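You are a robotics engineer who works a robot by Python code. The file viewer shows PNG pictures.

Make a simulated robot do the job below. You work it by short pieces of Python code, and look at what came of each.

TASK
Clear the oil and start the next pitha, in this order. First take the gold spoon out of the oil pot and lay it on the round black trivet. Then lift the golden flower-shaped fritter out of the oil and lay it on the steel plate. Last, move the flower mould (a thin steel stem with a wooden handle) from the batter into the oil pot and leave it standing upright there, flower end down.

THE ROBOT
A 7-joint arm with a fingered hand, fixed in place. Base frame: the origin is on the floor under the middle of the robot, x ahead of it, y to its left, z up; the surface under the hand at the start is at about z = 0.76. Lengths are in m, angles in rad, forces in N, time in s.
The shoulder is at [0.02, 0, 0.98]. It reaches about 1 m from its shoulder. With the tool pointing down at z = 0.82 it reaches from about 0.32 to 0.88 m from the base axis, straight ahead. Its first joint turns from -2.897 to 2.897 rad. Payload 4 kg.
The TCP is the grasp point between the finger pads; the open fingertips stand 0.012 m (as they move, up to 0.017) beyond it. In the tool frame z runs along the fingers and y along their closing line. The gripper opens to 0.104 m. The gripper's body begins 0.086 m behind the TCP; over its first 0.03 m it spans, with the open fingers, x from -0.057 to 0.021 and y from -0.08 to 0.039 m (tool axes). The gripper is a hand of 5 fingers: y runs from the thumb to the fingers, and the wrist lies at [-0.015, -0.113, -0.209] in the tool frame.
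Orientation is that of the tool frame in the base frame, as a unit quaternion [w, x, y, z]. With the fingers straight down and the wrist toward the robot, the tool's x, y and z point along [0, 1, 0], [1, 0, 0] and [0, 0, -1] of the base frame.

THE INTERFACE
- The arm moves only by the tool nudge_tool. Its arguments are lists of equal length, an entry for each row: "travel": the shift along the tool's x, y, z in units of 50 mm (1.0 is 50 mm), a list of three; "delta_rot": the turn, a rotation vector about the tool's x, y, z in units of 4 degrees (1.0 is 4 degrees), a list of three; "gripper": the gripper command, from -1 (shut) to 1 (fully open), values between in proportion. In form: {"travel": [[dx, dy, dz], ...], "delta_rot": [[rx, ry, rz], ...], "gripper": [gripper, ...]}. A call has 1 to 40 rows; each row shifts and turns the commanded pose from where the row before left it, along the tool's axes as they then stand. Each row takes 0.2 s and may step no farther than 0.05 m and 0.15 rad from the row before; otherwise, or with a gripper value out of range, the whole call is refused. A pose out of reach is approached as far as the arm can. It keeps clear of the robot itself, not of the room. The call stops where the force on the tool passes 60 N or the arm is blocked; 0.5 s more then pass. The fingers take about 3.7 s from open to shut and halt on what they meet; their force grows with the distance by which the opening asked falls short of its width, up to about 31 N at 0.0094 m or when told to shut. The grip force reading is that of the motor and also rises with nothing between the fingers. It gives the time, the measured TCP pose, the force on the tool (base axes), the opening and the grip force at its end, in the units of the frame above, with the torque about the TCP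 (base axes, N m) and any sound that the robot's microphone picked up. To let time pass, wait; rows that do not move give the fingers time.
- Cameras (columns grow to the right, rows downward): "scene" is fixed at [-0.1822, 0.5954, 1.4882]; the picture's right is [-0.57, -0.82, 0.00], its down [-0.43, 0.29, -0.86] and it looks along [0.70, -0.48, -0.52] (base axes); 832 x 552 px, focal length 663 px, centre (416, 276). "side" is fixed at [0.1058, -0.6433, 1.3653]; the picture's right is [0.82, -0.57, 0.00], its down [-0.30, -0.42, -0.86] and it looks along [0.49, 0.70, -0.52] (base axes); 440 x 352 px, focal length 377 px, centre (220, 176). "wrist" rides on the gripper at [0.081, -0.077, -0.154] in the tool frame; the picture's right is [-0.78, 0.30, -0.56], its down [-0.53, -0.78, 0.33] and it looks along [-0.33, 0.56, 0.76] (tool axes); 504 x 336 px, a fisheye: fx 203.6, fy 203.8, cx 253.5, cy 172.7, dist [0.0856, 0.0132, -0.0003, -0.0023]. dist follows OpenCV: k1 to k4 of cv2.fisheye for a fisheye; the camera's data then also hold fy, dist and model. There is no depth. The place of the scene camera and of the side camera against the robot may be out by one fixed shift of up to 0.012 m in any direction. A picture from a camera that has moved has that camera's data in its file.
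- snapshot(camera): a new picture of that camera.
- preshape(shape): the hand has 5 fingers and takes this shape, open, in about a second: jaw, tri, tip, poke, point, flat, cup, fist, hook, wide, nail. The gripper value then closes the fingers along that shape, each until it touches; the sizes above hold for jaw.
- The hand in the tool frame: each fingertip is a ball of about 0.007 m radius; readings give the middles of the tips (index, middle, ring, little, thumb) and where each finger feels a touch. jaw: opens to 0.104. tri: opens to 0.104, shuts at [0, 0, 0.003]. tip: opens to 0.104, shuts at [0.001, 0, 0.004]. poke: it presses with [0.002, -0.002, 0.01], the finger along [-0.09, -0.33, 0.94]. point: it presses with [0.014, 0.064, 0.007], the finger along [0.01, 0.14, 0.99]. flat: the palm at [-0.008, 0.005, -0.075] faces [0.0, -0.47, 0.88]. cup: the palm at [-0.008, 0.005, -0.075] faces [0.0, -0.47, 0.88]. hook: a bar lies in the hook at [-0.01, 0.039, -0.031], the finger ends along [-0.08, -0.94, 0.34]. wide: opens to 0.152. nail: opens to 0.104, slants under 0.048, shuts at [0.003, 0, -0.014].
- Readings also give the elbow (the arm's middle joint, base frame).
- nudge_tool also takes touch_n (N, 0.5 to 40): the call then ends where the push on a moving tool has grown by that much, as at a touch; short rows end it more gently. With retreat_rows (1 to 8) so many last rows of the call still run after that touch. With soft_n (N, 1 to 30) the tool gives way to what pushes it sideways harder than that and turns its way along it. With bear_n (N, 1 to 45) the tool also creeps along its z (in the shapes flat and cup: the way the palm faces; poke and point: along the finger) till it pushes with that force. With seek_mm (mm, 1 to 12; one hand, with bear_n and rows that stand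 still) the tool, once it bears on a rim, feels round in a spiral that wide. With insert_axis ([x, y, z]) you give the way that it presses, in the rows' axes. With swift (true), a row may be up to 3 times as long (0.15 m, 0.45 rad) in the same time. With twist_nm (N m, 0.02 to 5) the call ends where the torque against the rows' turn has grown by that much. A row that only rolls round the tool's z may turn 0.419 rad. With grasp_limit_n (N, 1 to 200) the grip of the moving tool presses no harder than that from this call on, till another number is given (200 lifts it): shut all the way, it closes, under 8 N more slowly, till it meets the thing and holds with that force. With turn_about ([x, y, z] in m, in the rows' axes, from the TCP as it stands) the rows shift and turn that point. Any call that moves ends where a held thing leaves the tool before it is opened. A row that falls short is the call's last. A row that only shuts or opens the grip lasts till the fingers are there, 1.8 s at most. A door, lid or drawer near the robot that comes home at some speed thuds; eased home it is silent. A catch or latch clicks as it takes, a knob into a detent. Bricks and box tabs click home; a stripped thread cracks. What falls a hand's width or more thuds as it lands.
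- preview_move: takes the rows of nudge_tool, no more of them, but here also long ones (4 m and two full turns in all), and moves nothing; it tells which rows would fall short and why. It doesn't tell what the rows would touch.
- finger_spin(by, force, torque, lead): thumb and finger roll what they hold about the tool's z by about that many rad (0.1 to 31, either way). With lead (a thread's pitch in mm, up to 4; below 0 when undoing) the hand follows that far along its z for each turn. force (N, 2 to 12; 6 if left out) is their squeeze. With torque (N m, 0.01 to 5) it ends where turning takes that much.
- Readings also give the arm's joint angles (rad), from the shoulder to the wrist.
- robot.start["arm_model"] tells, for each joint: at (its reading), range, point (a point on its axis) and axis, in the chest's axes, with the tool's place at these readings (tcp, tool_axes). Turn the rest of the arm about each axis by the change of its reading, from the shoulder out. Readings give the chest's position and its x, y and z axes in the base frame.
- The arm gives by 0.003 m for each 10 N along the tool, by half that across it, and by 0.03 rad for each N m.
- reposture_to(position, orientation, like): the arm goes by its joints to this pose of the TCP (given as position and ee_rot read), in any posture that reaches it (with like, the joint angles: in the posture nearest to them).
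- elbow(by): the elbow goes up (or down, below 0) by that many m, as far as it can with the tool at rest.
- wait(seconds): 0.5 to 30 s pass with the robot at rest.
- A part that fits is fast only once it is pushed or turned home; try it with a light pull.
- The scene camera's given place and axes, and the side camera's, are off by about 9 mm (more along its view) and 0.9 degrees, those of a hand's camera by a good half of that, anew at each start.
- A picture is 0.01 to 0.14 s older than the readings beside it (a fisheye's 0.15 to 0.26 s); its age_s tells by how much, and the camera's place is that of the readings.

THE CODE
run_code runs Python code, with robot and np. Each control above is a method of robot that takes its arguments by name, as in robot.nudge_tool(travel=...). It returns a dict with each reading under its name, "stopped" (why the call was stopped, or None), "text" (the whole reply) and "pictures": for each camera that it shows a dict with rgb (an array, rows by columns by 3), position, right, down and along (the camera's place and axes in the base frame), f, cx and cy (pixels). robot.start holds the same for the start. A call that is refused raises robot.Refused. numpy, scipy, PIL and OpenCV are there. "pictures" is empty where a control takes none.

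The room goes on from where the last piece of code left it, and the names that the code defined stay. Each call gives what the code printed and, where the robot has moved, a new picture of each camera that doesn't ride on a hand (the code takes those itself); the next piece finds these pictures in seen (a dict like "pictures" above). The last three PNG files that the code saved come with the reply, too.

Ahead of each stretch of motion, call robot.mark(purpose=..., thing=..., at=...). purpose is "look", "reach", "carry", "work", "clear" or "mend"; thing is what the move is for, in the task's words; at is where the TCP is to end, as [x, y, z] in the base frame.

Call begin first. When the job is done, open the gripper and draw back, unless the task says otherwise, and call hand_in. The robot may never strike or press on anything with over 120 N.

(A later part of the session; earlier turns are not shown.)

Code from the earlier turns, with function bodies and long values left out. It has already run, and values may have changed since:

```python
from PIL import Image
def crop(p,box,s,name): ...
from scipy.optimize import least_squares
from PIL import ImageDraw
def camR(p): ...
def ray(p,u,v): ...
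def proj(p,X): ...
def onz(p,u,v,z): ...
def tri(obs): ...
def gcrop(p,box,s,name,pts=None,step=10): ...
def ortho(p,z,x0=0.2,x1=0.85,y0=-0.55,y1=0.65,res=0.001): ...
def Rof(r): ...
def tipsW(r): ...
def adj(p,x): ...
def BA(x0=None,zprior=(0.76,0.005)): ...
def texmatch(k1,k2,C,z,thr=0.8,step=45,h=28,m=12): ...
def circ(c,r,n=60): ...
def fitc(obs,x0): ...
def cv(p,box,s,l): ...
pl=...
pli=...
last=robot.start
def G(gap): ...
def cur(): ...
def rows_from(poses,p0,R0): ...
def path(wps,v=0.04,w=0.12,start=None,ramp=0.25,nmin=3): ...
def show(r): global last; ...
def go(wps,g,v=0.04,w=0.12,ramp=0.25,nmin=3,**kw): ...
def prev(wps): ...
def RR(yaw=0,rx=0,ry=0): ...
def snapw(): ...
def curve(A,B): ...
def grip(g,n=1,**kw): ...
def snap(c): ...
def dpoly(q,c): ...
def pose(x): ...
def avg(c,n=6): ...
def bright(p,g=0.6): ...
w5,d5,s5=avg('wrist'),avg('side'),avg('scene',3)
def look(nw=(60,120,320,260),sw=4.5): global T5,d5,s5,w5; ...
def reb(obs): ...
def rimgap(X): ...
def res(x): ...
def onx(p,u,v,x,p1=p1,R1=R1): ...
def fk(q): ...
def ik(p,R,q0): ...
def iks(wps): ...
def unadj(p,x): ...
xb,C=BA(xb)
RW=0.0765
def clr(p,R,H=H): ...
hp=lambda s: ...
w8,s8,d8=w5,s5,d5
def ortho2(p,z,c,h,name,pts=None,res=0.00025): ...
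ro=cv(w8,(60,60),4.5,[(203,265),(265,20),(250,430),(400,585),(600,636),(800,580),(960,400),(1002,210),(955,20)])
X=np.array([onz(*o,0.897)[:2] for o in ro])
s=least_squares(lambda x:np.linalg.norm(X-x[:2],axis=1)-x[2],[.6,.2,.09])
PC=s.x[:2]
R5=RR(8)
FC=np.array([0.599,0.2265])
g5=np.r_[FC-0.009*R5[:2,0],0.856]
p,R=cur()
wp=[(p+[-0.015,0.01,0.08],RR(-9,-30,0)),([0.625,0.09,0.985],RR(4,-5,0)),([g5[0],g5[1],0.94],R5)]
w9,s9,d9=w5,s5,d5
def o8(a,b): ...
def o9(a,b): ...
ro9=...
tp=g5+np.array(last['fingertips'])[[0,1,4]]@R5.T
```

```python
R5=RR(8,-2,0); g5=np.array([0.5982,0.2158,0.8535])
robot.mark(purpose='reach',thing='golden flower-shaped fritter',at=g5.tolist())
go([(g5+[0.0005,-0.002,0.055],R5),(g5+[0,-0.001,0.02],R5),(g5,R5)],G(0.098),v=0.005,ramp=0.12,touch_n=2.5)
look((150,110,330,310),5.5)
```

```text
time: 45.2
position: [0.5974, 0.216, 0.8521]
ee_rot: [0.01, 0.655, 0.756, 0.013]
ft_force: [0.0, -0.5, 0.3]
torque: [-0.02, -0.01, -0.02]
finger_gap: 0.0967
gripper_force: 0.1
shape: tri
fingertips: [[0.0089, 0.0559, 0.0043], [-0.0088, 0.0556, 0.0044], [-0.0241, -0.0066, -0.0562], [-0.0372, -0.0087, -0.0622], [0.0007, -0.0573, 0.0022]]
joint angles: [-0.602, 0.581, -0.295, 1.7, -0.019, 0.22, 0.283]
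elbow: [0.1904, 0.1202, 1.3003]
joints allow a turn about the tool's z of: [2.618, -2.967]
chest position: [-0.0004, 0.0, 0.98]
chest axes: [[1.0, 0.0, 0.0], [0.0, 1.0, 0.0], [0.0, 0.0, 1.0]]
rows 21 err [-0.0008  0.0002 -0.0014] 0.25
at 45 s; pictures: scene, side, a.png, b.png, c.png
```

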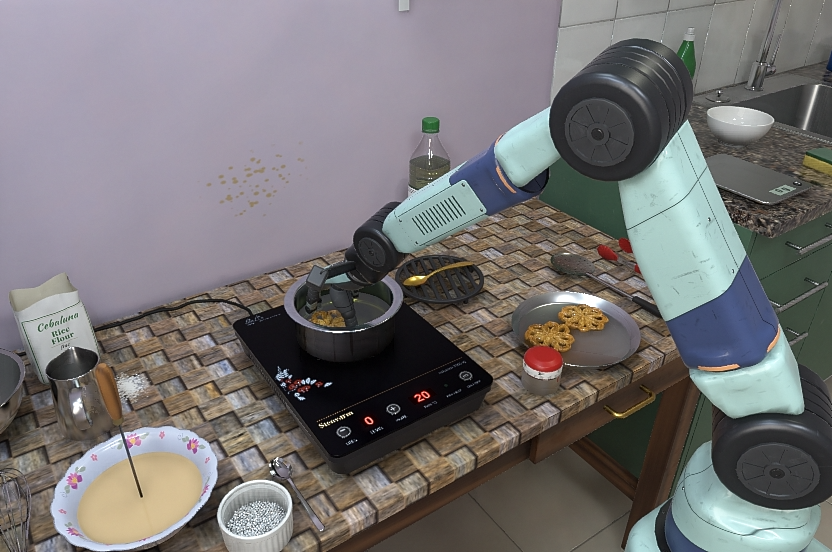

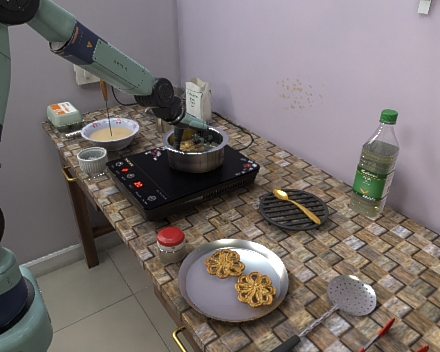

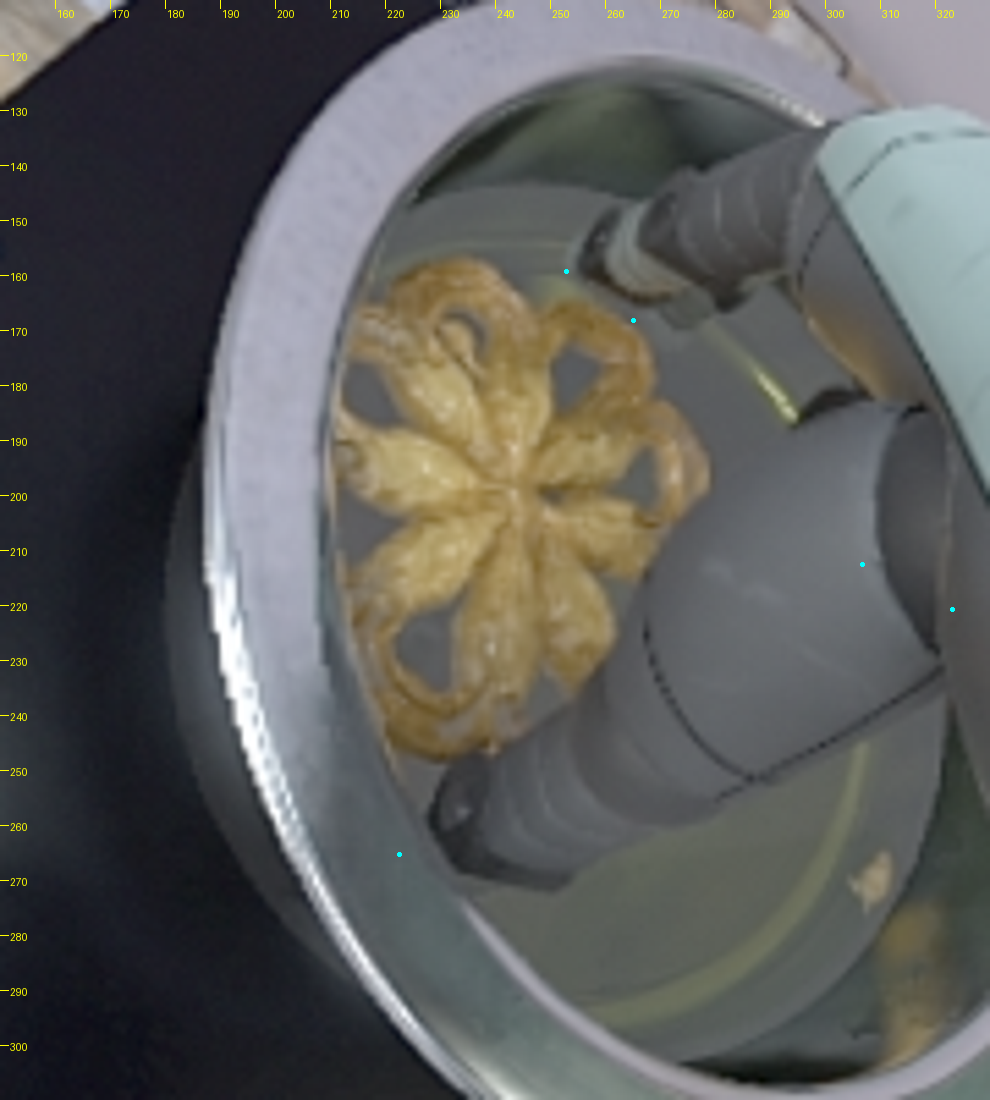

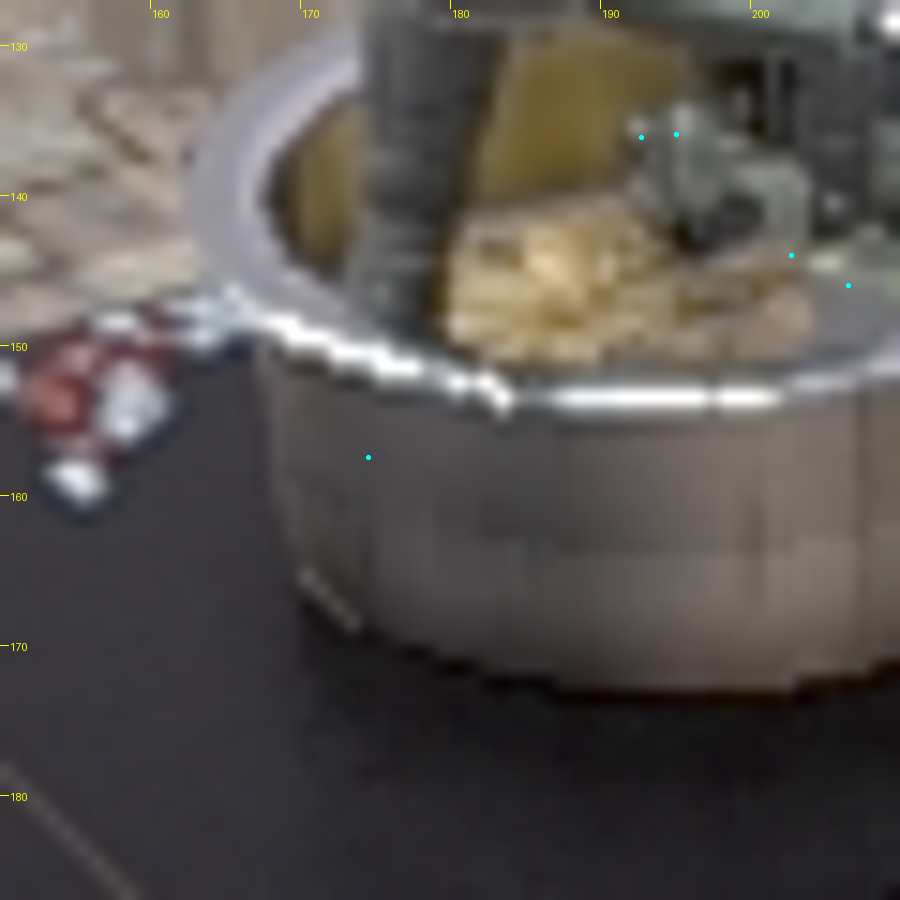

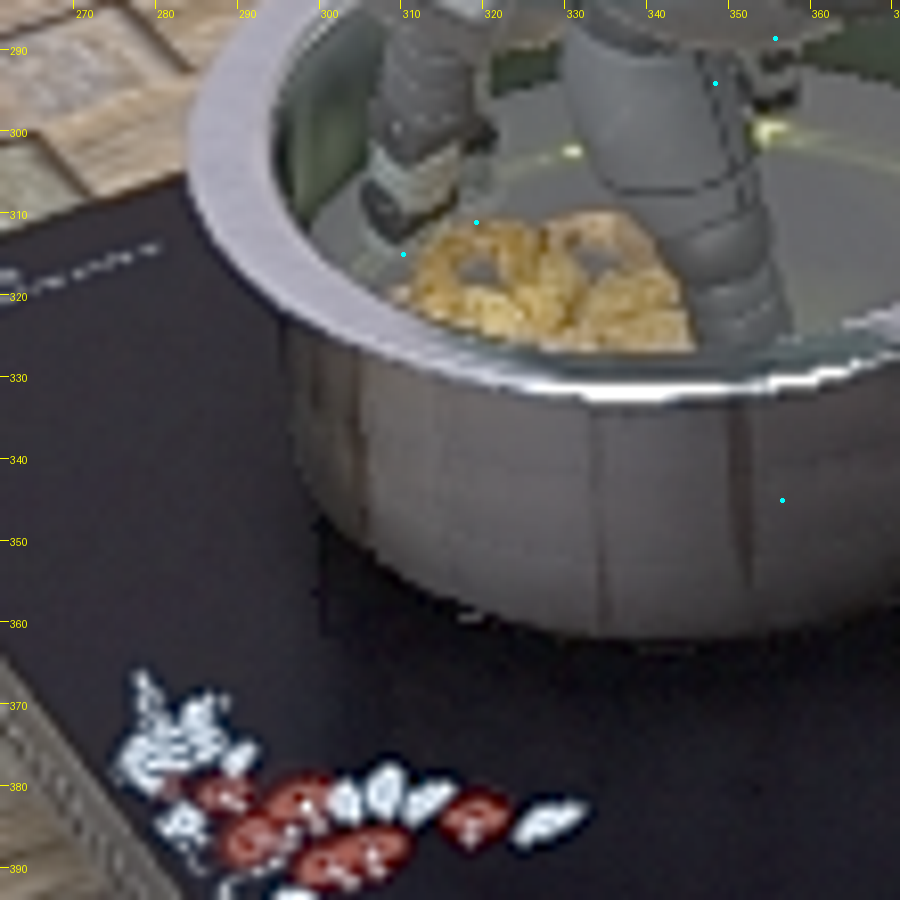

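```python
show(robot.nudge_tool(travel=[[0.02,0,-0.03],[0.01,0,-0.03],[0,0,0],[0,0,0]],delta_rot=[[0,0,0]]*4,gripper=[G(0.098),G(0.094),-1,-1],grasp_limit_n=4))
look((150,110,330,310),5.5)
```

```text
time: 47.9
position: [0.5966, 0.2173, 0.8561]
ee_rot: [0.011, 0.655, 0.756, 0.013]
ft_force: [1.0, 0.1, -0.3]
mean force: [-0.04, -0.36, -0.12]
torque: [0.04, -0.01, 0.01]
finger_gap: 0.0736
gripper_force: 4.5
shape: tri
fingertips: [[0.0095, 0.0481, 0.0045], [-0.0078, 0.0393, 0.0044], [-0.0257, -0.008, -0.0596], [-0.0363, -0.0081, -0.0658], [0.0, -0.0456, 0.0034]]
touch: [[0.0084, 0.0438, 0.0011], [-0.0096, 0.0338, 0.0025], -, -, [-0.0003, -0.0417, 0.0015]]
joint angles: [-0.607, 0.578, -0.298, 1.696, -0.021, 0.227, 0.286]
elbow: [0.1882, 0.1187, 1.2992]
joints allow a turn about the tool's z of: [2.618, -2.967]
chest position: [-0.0004, 0.0, 0.98]
chest axes: [[1.0, 0.0, 0.0], [0.0, 1.0, 0.0], [0.0, 0.0, 1.0]]
at 48 s; pictures: scene, side, a.png, b.png, c.png
```

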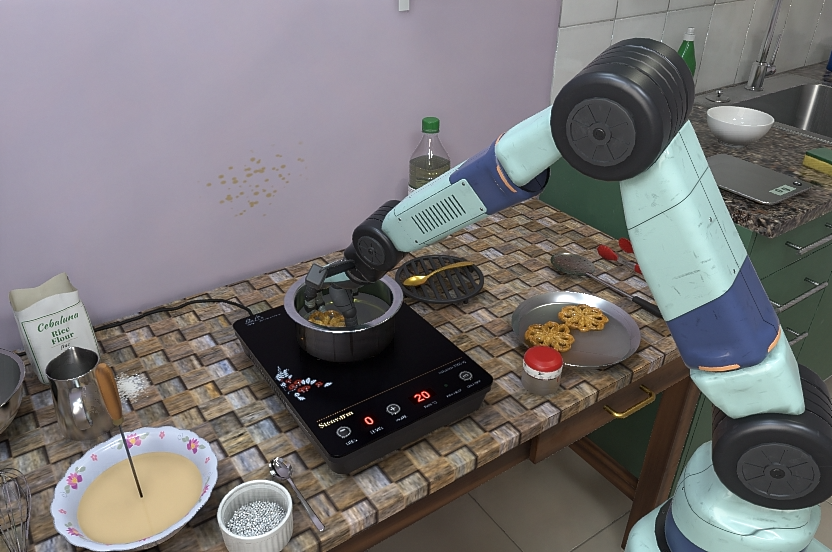

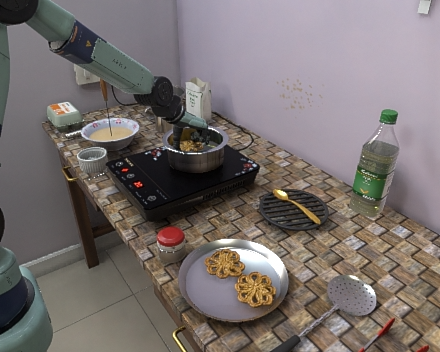

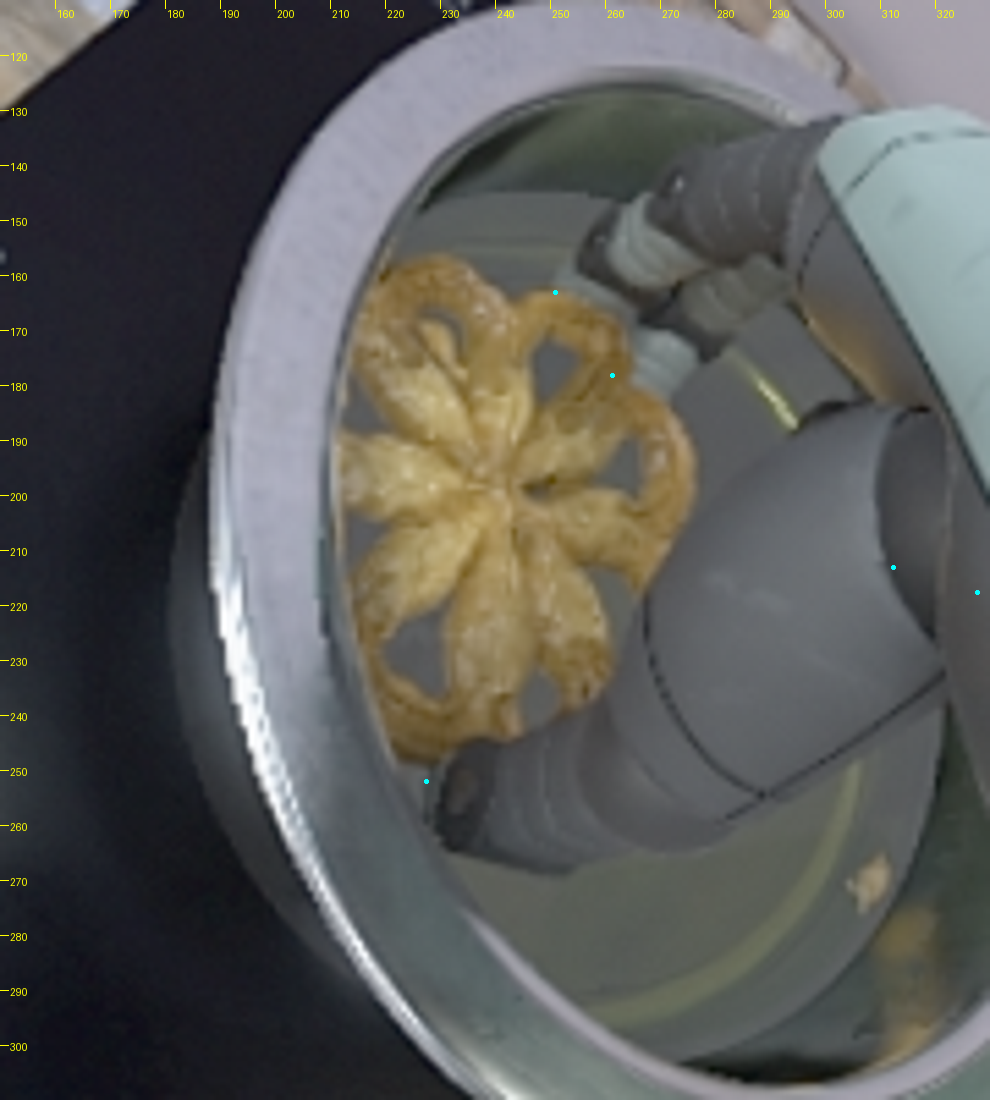

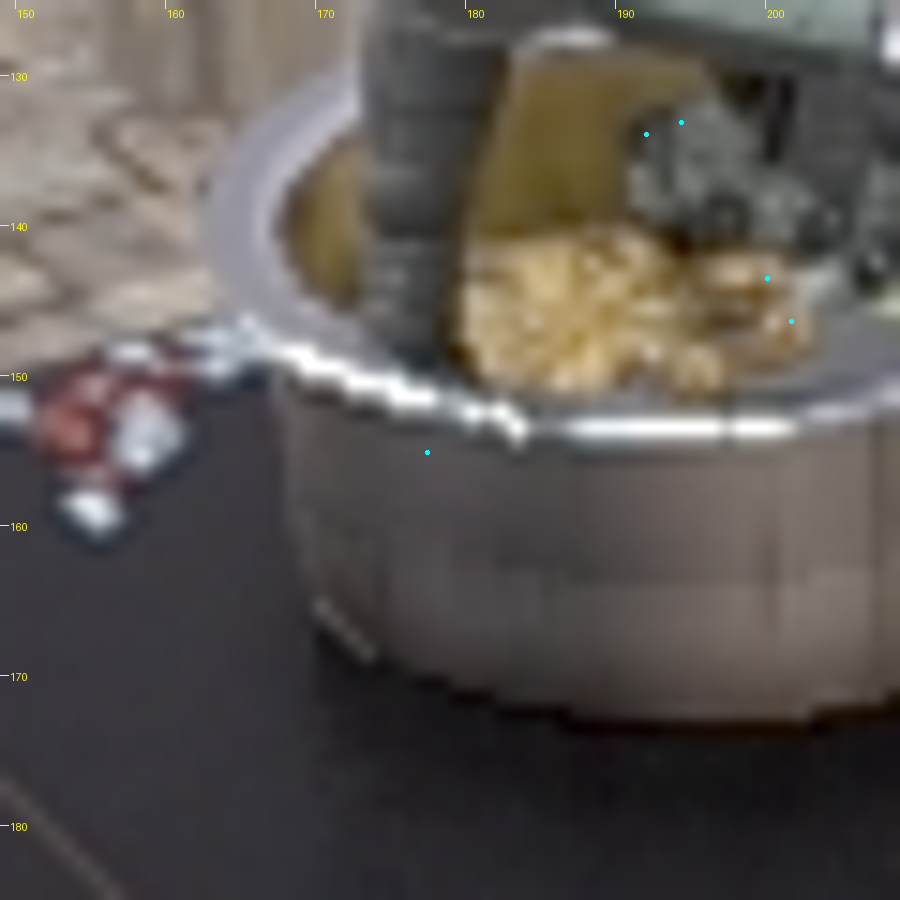

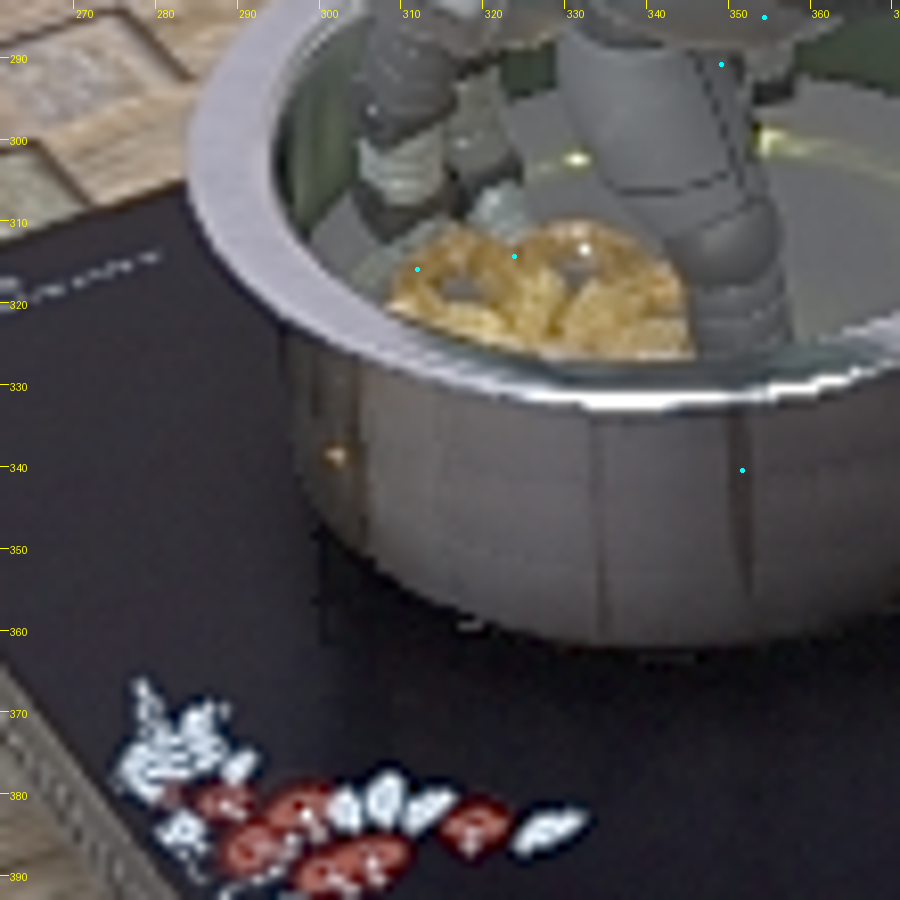

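```python
robot.mark(purpose='carry',thing='golden flower-shaped fritter',at=[0.385,-0.205,0.772])
p,R=cur()
go([(p+[0.002,-0.008,0.015],R),([0.601,0.197,0.945],R)],-1,v=0.012)
look((150,110,330,310),5.5)
```

```text
time: 50.7
position: [0.6003, 0.1956, 0.9446]
ee_rot: [0.011, 0.655, 0.756, 0.013]
ft_force: [-0.1, 0.6, 0.6]
torque: [-0.01, -0.01, 0.01]
finger_gap: 0.0758
gripper_force: 3.7
shape: tri
fingertips: [[0.0094, 0.0481, 0.0035], [-0.0078, 0.0393, 0.0044], [-0.0252, -0.007, -0.0621], [-0.0372, -0.0069, -0.0674], [0.0003, -0.0465, 0.0029]]
touch: [[0.0096, 0.0435, 0.0014], [-0.0083, 0.033, 0.0043], -, -, [-0.0002, -0.0405, 0.0022]]
joint angles: [-0.545, 0.431, -0.267, 1.635, -0.03, 0.421, 0.22]
elbow: [0.1552, 0.0848, 1.3241]
joints allow a turn about the tool's z of: [2.269, -2.618]
chest position: [-0.0004, 0.0, 0.98]
chest axes: [[1.0, 0.0, 0.0], [0.0, 1.0, 0.0], [0.0, 0.0, 1.0]]
rows 11 err [-0.0007 -0.0014 -0.0004] 0.0
at 51 s; pictures: scene, side, a.png, b.png, c.png
```

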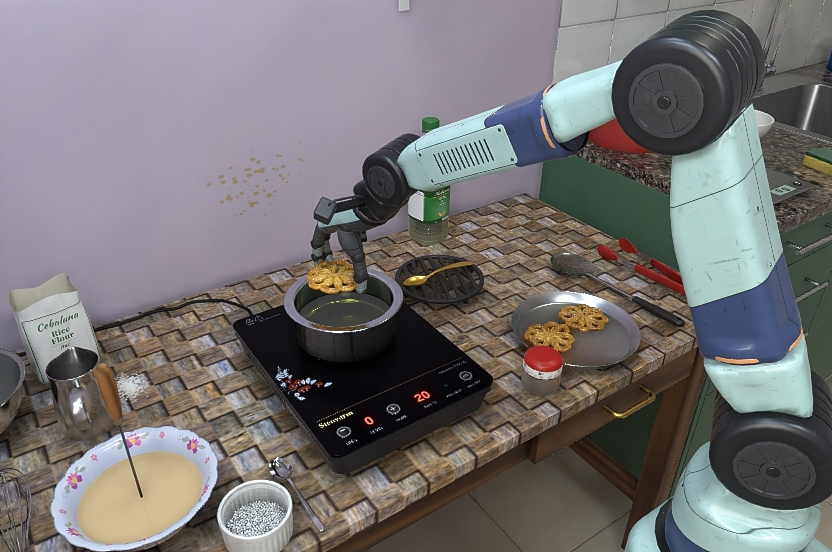

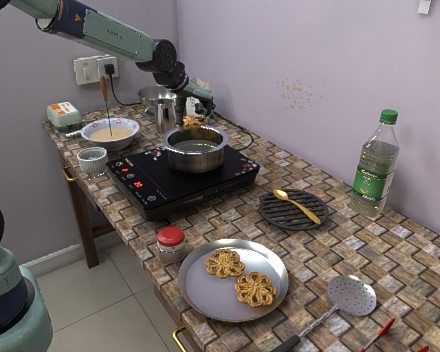

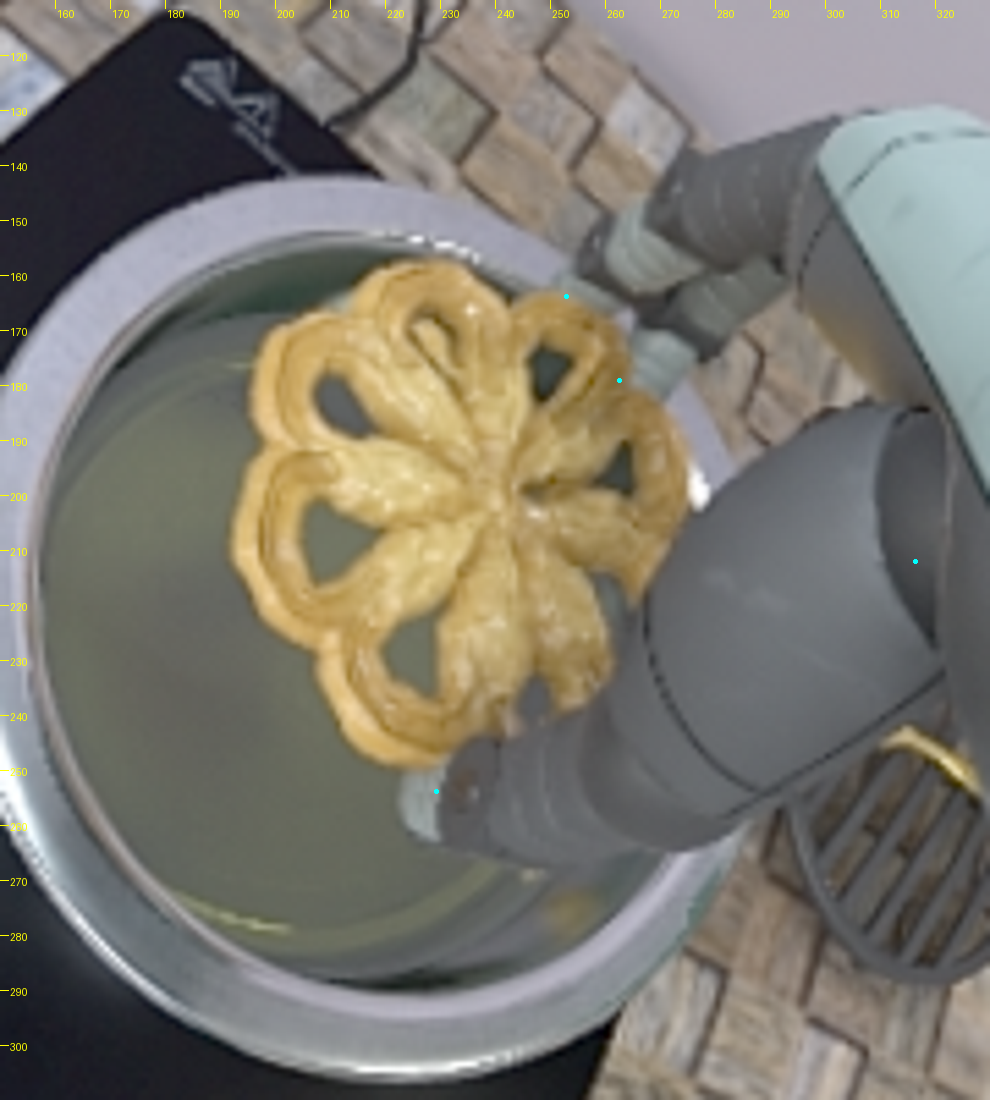

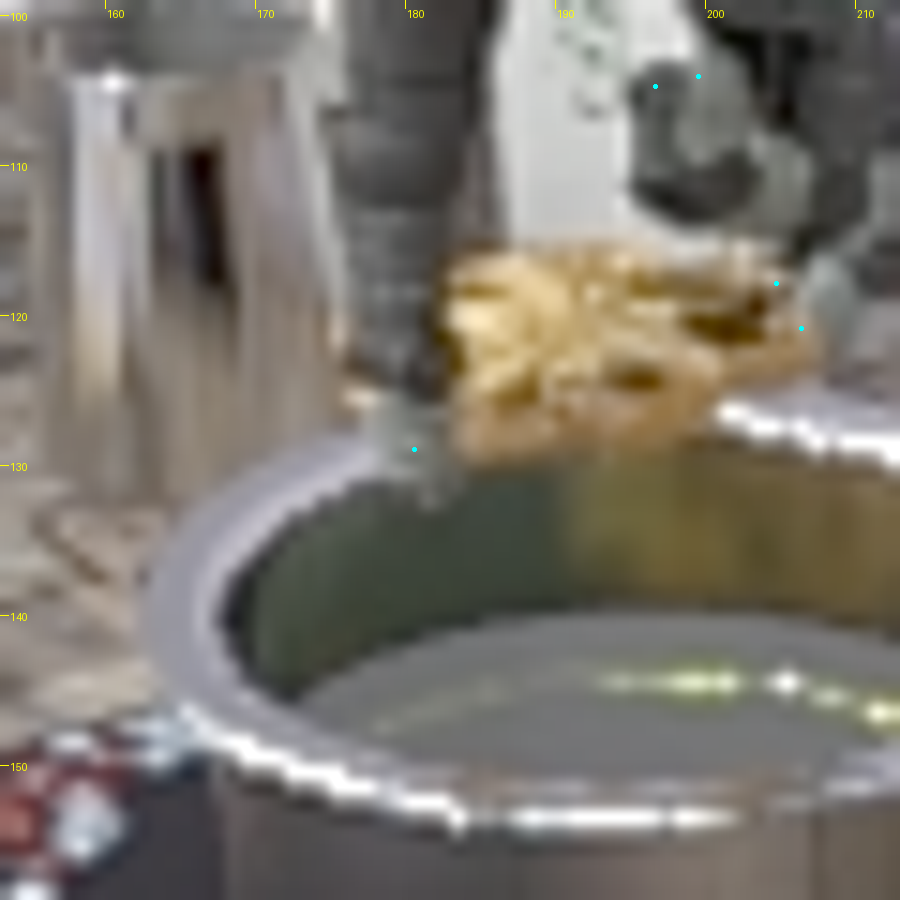

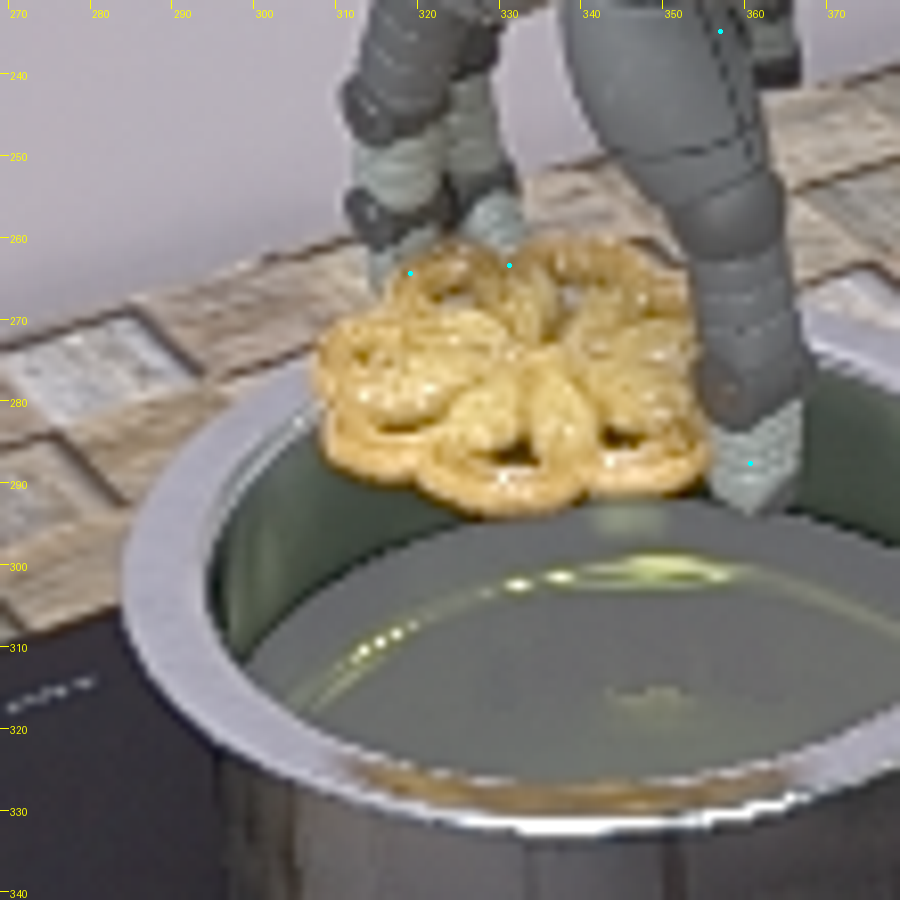

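```python
p,R=cur()
out=cv(w5,(150,110),5.5,[(430,262),(470,268),(510,305),(550,293),(605,310),(632,350),(630,390),(680,420),(690,490),(650,590),(430,762),(360,745),(325,690),(320,645),(270,620),(238,540),(268,445),(256,380),(285,325),(350,305),(380,272)])
FO=np.array([R.T@(onz(*o,p[2]+0.001)-p) for o in out]); print(FO.round(3)[:,:2].T)
print('centre',R.T@(tri([(w5,150+498/5.5,110+497/5.5),(s5,335,274.5)])[0]-p))
S,D,W=C['S'],C['D'],C['W0']
print(fitc(reb(pl),[.44,-.19,.78,.11]),fitc(reb(pli),[.44,-.19,.765,.09]))
R6=RR(-78,-2,0); g6=np.array([0.380,-0.2055,0.773])
tp=g6+np.array([(0.009,0.056,0.004),(-0.009,0.055,.004),(0,-0.056,0.002)])@R6.T
mk=list(g6+FO@R6.T)+[(*a,.0075) for a in tp]+[(*(g6+R6@[0.011,0,0]),0.045)]
ortho2(d5,0.765,(0.44,-0.18),0.16,'a.png',mk,res=0.00033); ortho2(W,0.765,(0.44,-0.18),0.16,'b.png',mk,res=0.00033); ortho2(s5,0.765,(0.44,-0.18),0.16,'c.png',mk,res=0.00033)
wp=[([0.56,0.05,0.955],RR(-15,-2)),([0.43,-0.16,0.91],RR(-62,-2)),(g6+[0,0,0.035],R6)]
iks(wp+[(g6,R6)])
```

```text
[[ 0.037  0.03   0.02   0.014  0.002 -0.006 -0.008 -0.021 -0.027 -0.024
   0.005  0.017  0.025  0.028  0.037  0.046  0.048  0.054  0.054  0.046
   0.044]
 [ 0.034  0.038  0.036  0.044  0.049  0.044  0.036  0.037  0.024  0.001
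  -0.044 -0.046 -0.041 -0.036 -0.036 -0.027 -0.012 -0.004  0.008  0.018
   0.027]]
centre [ 0.01098738  0.00162765 -0.00134101]
(array([ 0.4525, -0.1928,  0.7762,  0.1148]), np.float64(0.0015)) (array([ 0.4525, -0.1926,  0.7623,  0.0997]), np.float64(0.0021))
[-0.65  0.29 -0.58  1.84 -0.22  0.43  0.57] 0.009 wrist [0.44  0.067 1.16 ]
[-0.96  0.4  -1.31  2.12 -0.25  0.44  1.04] 0.011 wrist [ 0.36  -0.061  1.115]
[-0.66  0.66 -1.11  2.23 -0.07  0.24  1.19] 0.003 wrist [ 0.34  -0.091  1.013]
[-0.59  0.75 -1.01  2.24 -0.04  0.15  1.22] 0.001 wrist [ 0.34  -0.091  0.978]
at 51 s; pictures: a.png, b.png, c.png
```

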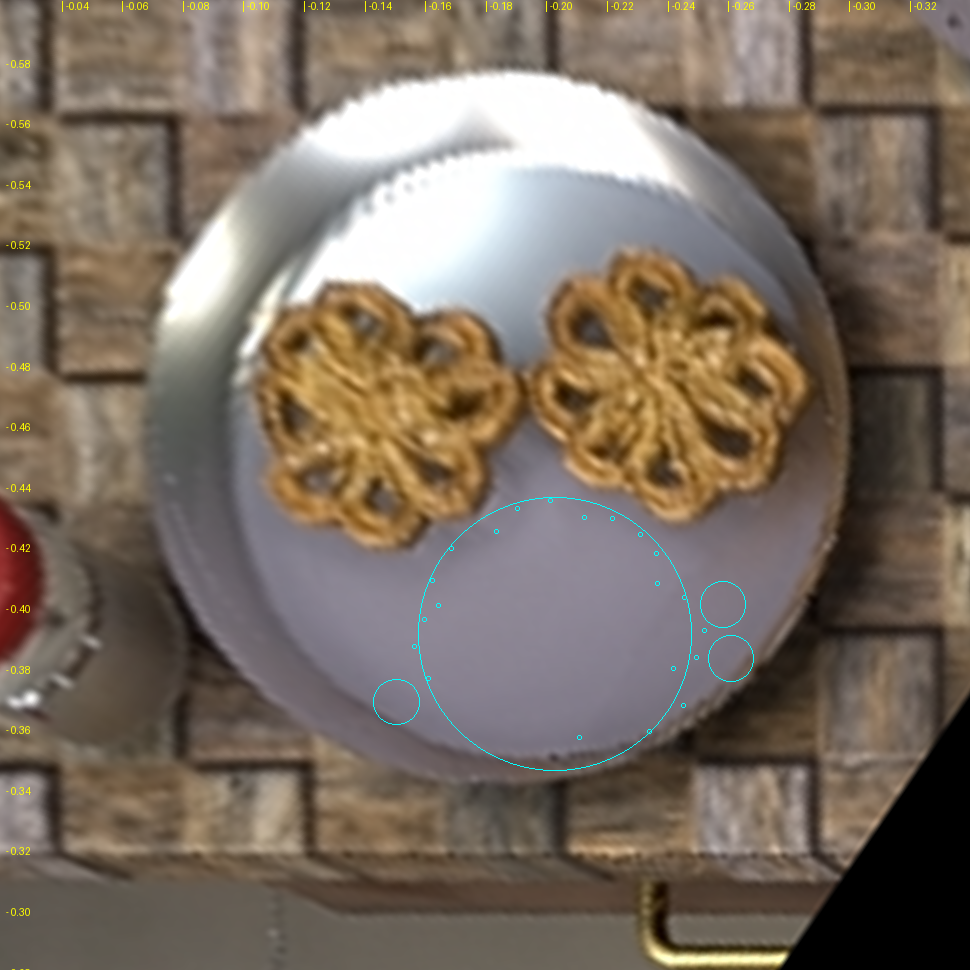

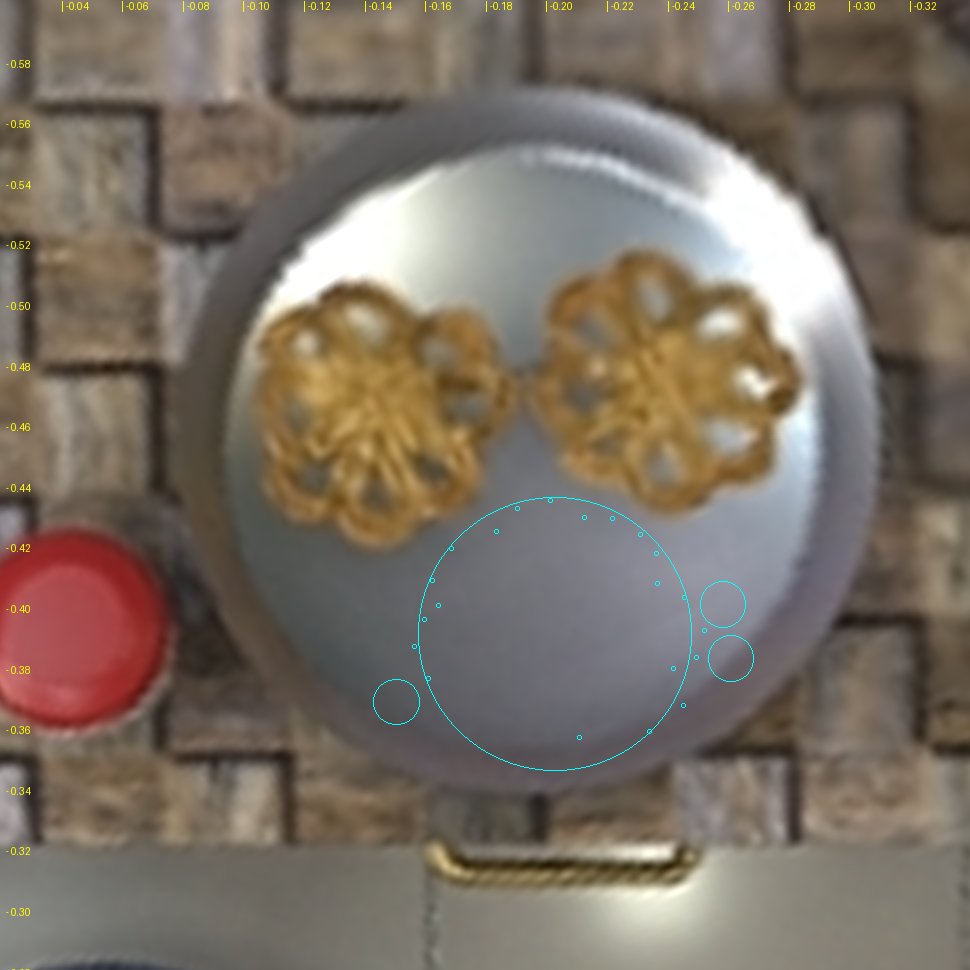

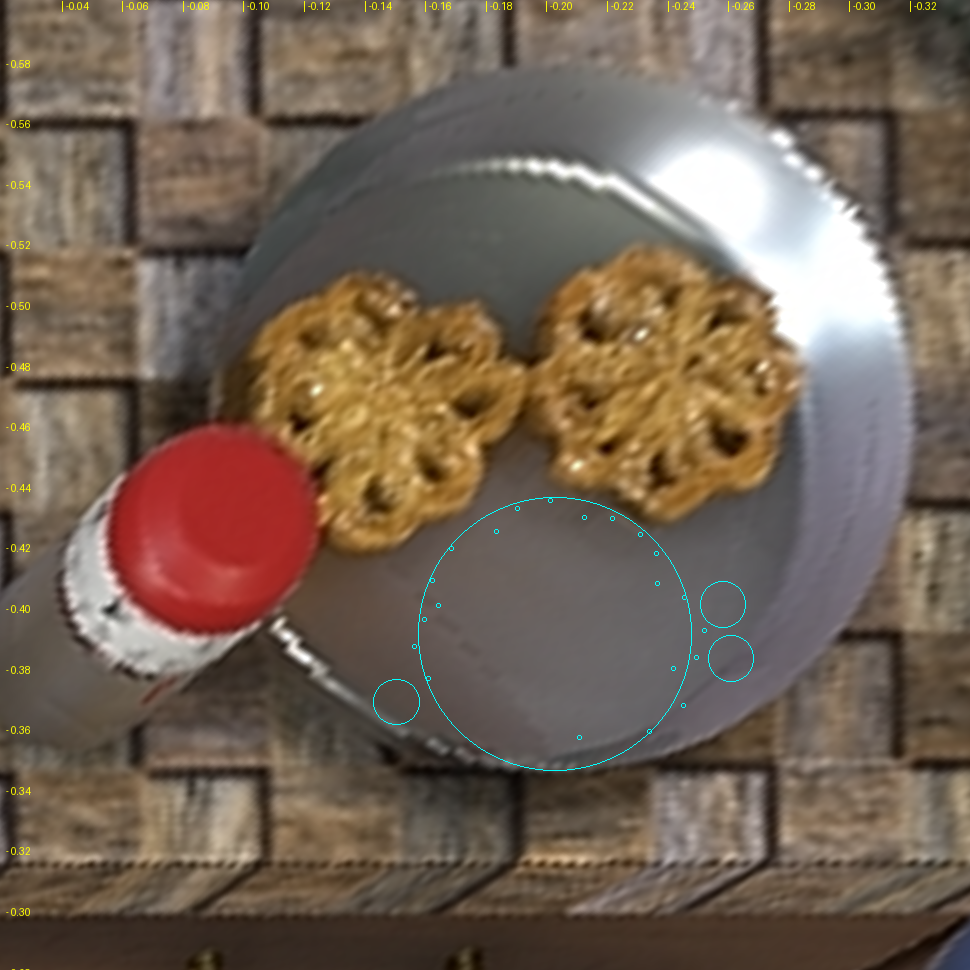

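```python
R6=RR(-79,-0.5,0); g6=np.array([0.385,-0.2025,0.773])
robot.mark(purpose='carry',thing='golden flower-shaped fritter',at=g6.tolist())
wp=[([0.56,0.05,0.955],RR(-15,-2)),([0.425,-0.165,0.905],RR(-64,-1)),(g6+[0,0,0.03],R6)]
go(wp,-1,v=0.03,w=0.1)
look((130,90,350,320),4.5)
p,R=cur()
ortho2(w5,0.765,(0.44,-0.18),0.16,'c.png',list(g6+FO@R6.T),res=0.00033)
```

```text
time: 55.8
position: [0.3859, -0.2042, 0.8035]
ee_rot: [0.003, 0.996, 0.094, -0.003]
ft_force: [-0.6, -0.6, 0.0]
torque: [-0.02, 0.03, 0.01]
finger_gap: 0.0758
gripper_force: 4.0
shape: tri
fingertips: [[0.0094, 0.0481, 0.0035], [-0.0078, 0.0393, 0.0044], [-0.0252, -0.007, -0.0621], [-0.0372, -0.0069, -0.0674], [0.0003, -0.0465, 0.0029]]
touch: [[0.0092, 0.0424, 0.0008], [-0.0088, 0.0338, 0.0041], -, -, [-0.0001, -0.0411, 0.002]]
joint angles: [-0.588, 0.621, -1.009, 2.203, -0.253, 0.283, 1.368]
elbow: [0.2049, 0.1238, 1.2886]
joints allow a turn about the tool's z of: [2.967, -6.283]
chest position: [-0.0004, 0.0, 0.98]
chest axes: [[1.0, 0.0, 0.0], [0.0, 1.0, 0.0], [0.0, 0.0, 1.0]]
rows 24 err [ 0.0009 -0.0017  0.0005] 0.47
at 56 s; pictures: scene, side, a.png, b.png, c.png
```

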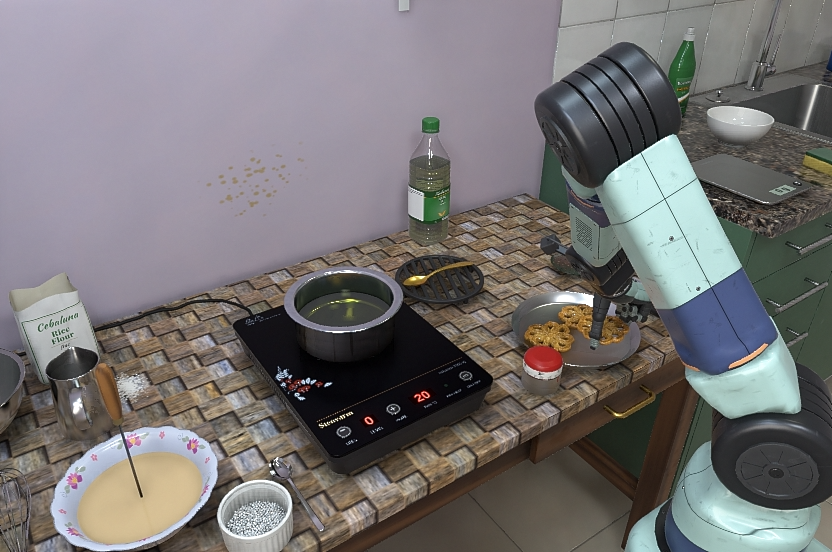

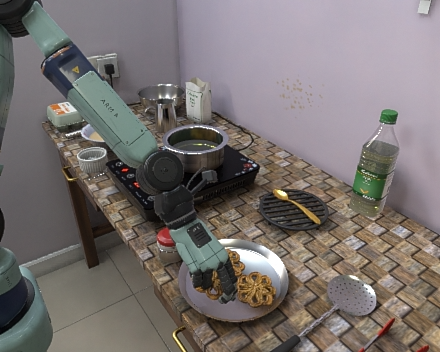

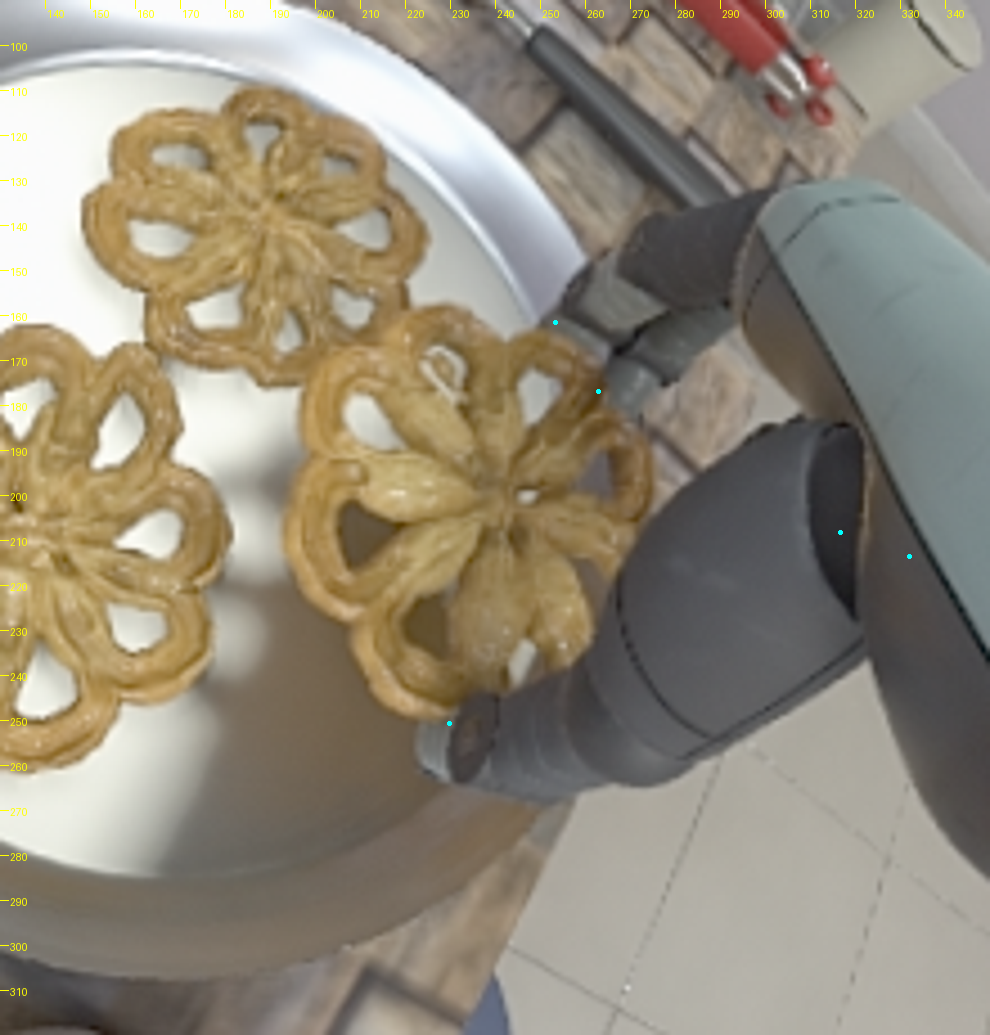

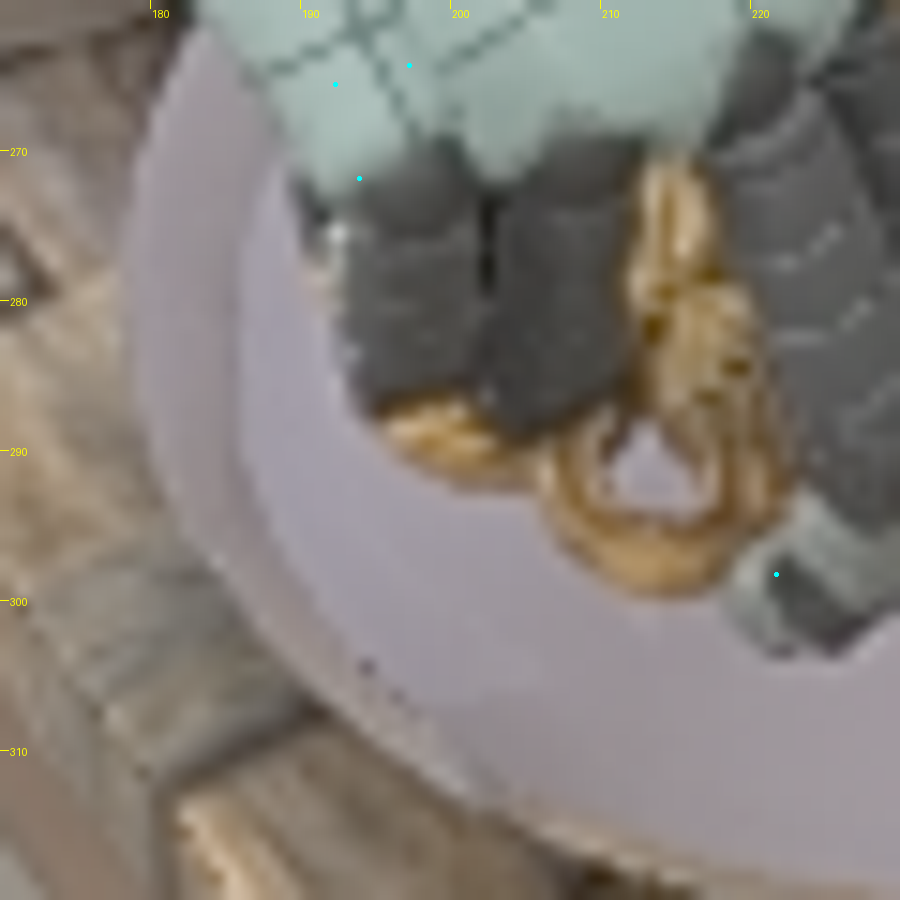

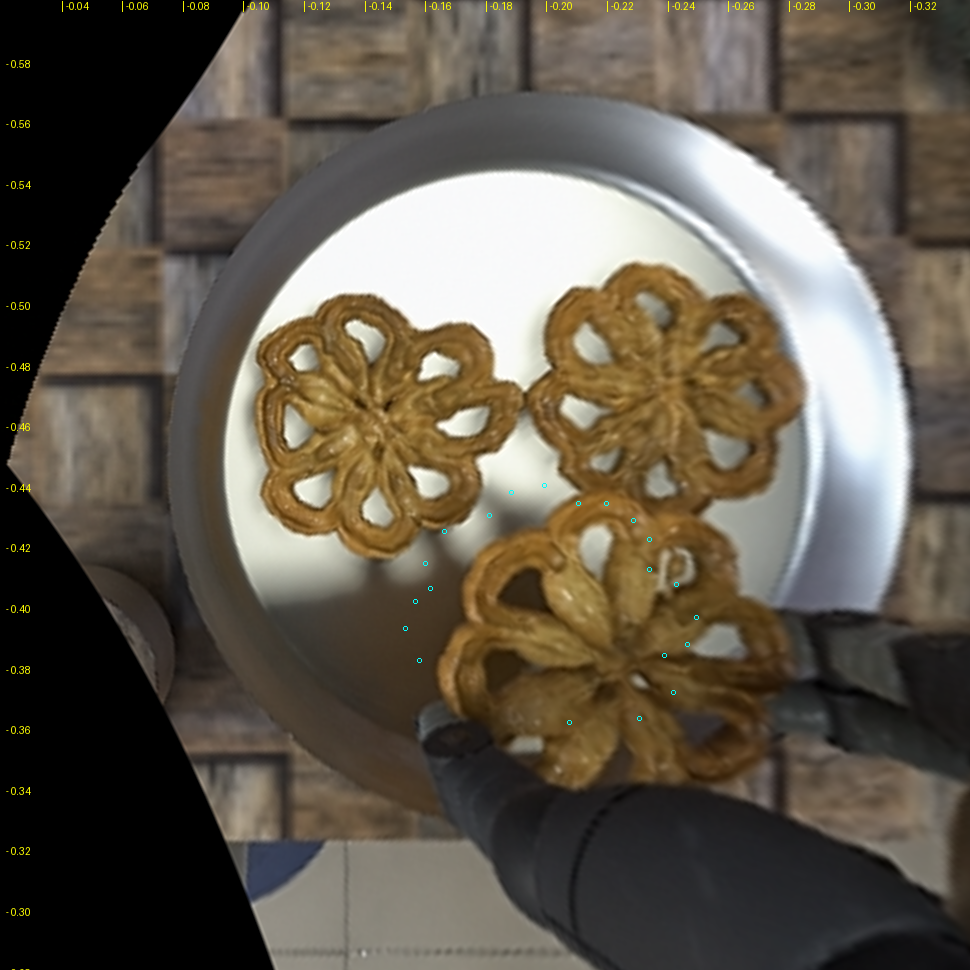

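```python
g6=np.array([0.3828,-0.2035,0.769])
go([(g6+[0,0,0.02],R6),(g6,R6)],-1,v=0.004,ramp=0.2,touch_n=2)
look((130,90,350,320),4.5)
```

```text
time: 58.5
position: [0.3811, -0.2011, 0.7731]
ee_rot: [0.004, 0.995, 0.097, 0.002]
ft_force: [-0.9, -0.3, 0.5]
torque: [-0.04, -0.01, -0.01]
finger_gap: 0.0759
gripper_force: 4.4
shape: tri
fingertips: [[0.0094, 0.0481, 0.0035], [-0.0078, 0.0393, 0.0044], [-0.0252, -0.007, -0.0621], [-0.0372, -0.0069, -0.0674], [0.0003, -0.0465, 0.0029]]
touch: [[0.0093, 0.0426, 0.0006], [-0.0104, 0.0352, 0.0056], -, -, [0.0, -0.0419, 0.0023]]
joint angles: [-0.545, 0.702, -0.956, 2.224, -0.22, 0.183, 1.389]
elbow: [0.2329, 0.1269, 1.2692]
joints allow a turn about the tool's z of: [3.142, -6.283]
chest position: [-0.0004, 0.0, 0.98]
chest axes: [[1.0, 0.0, 0.0], [0.0, 1.0, 0.0], [0.0, 0.0, 1.0]]
stopped in row 11: the force on the tool changed by as much as was asked; the commanded pose now lies on the row's line, as far along as the tool got
rows 11 err [-0.0017  0.0024  0.0041] 0.23
at 58 s; pictures: scene, side, a.png, b.png, c.png
```

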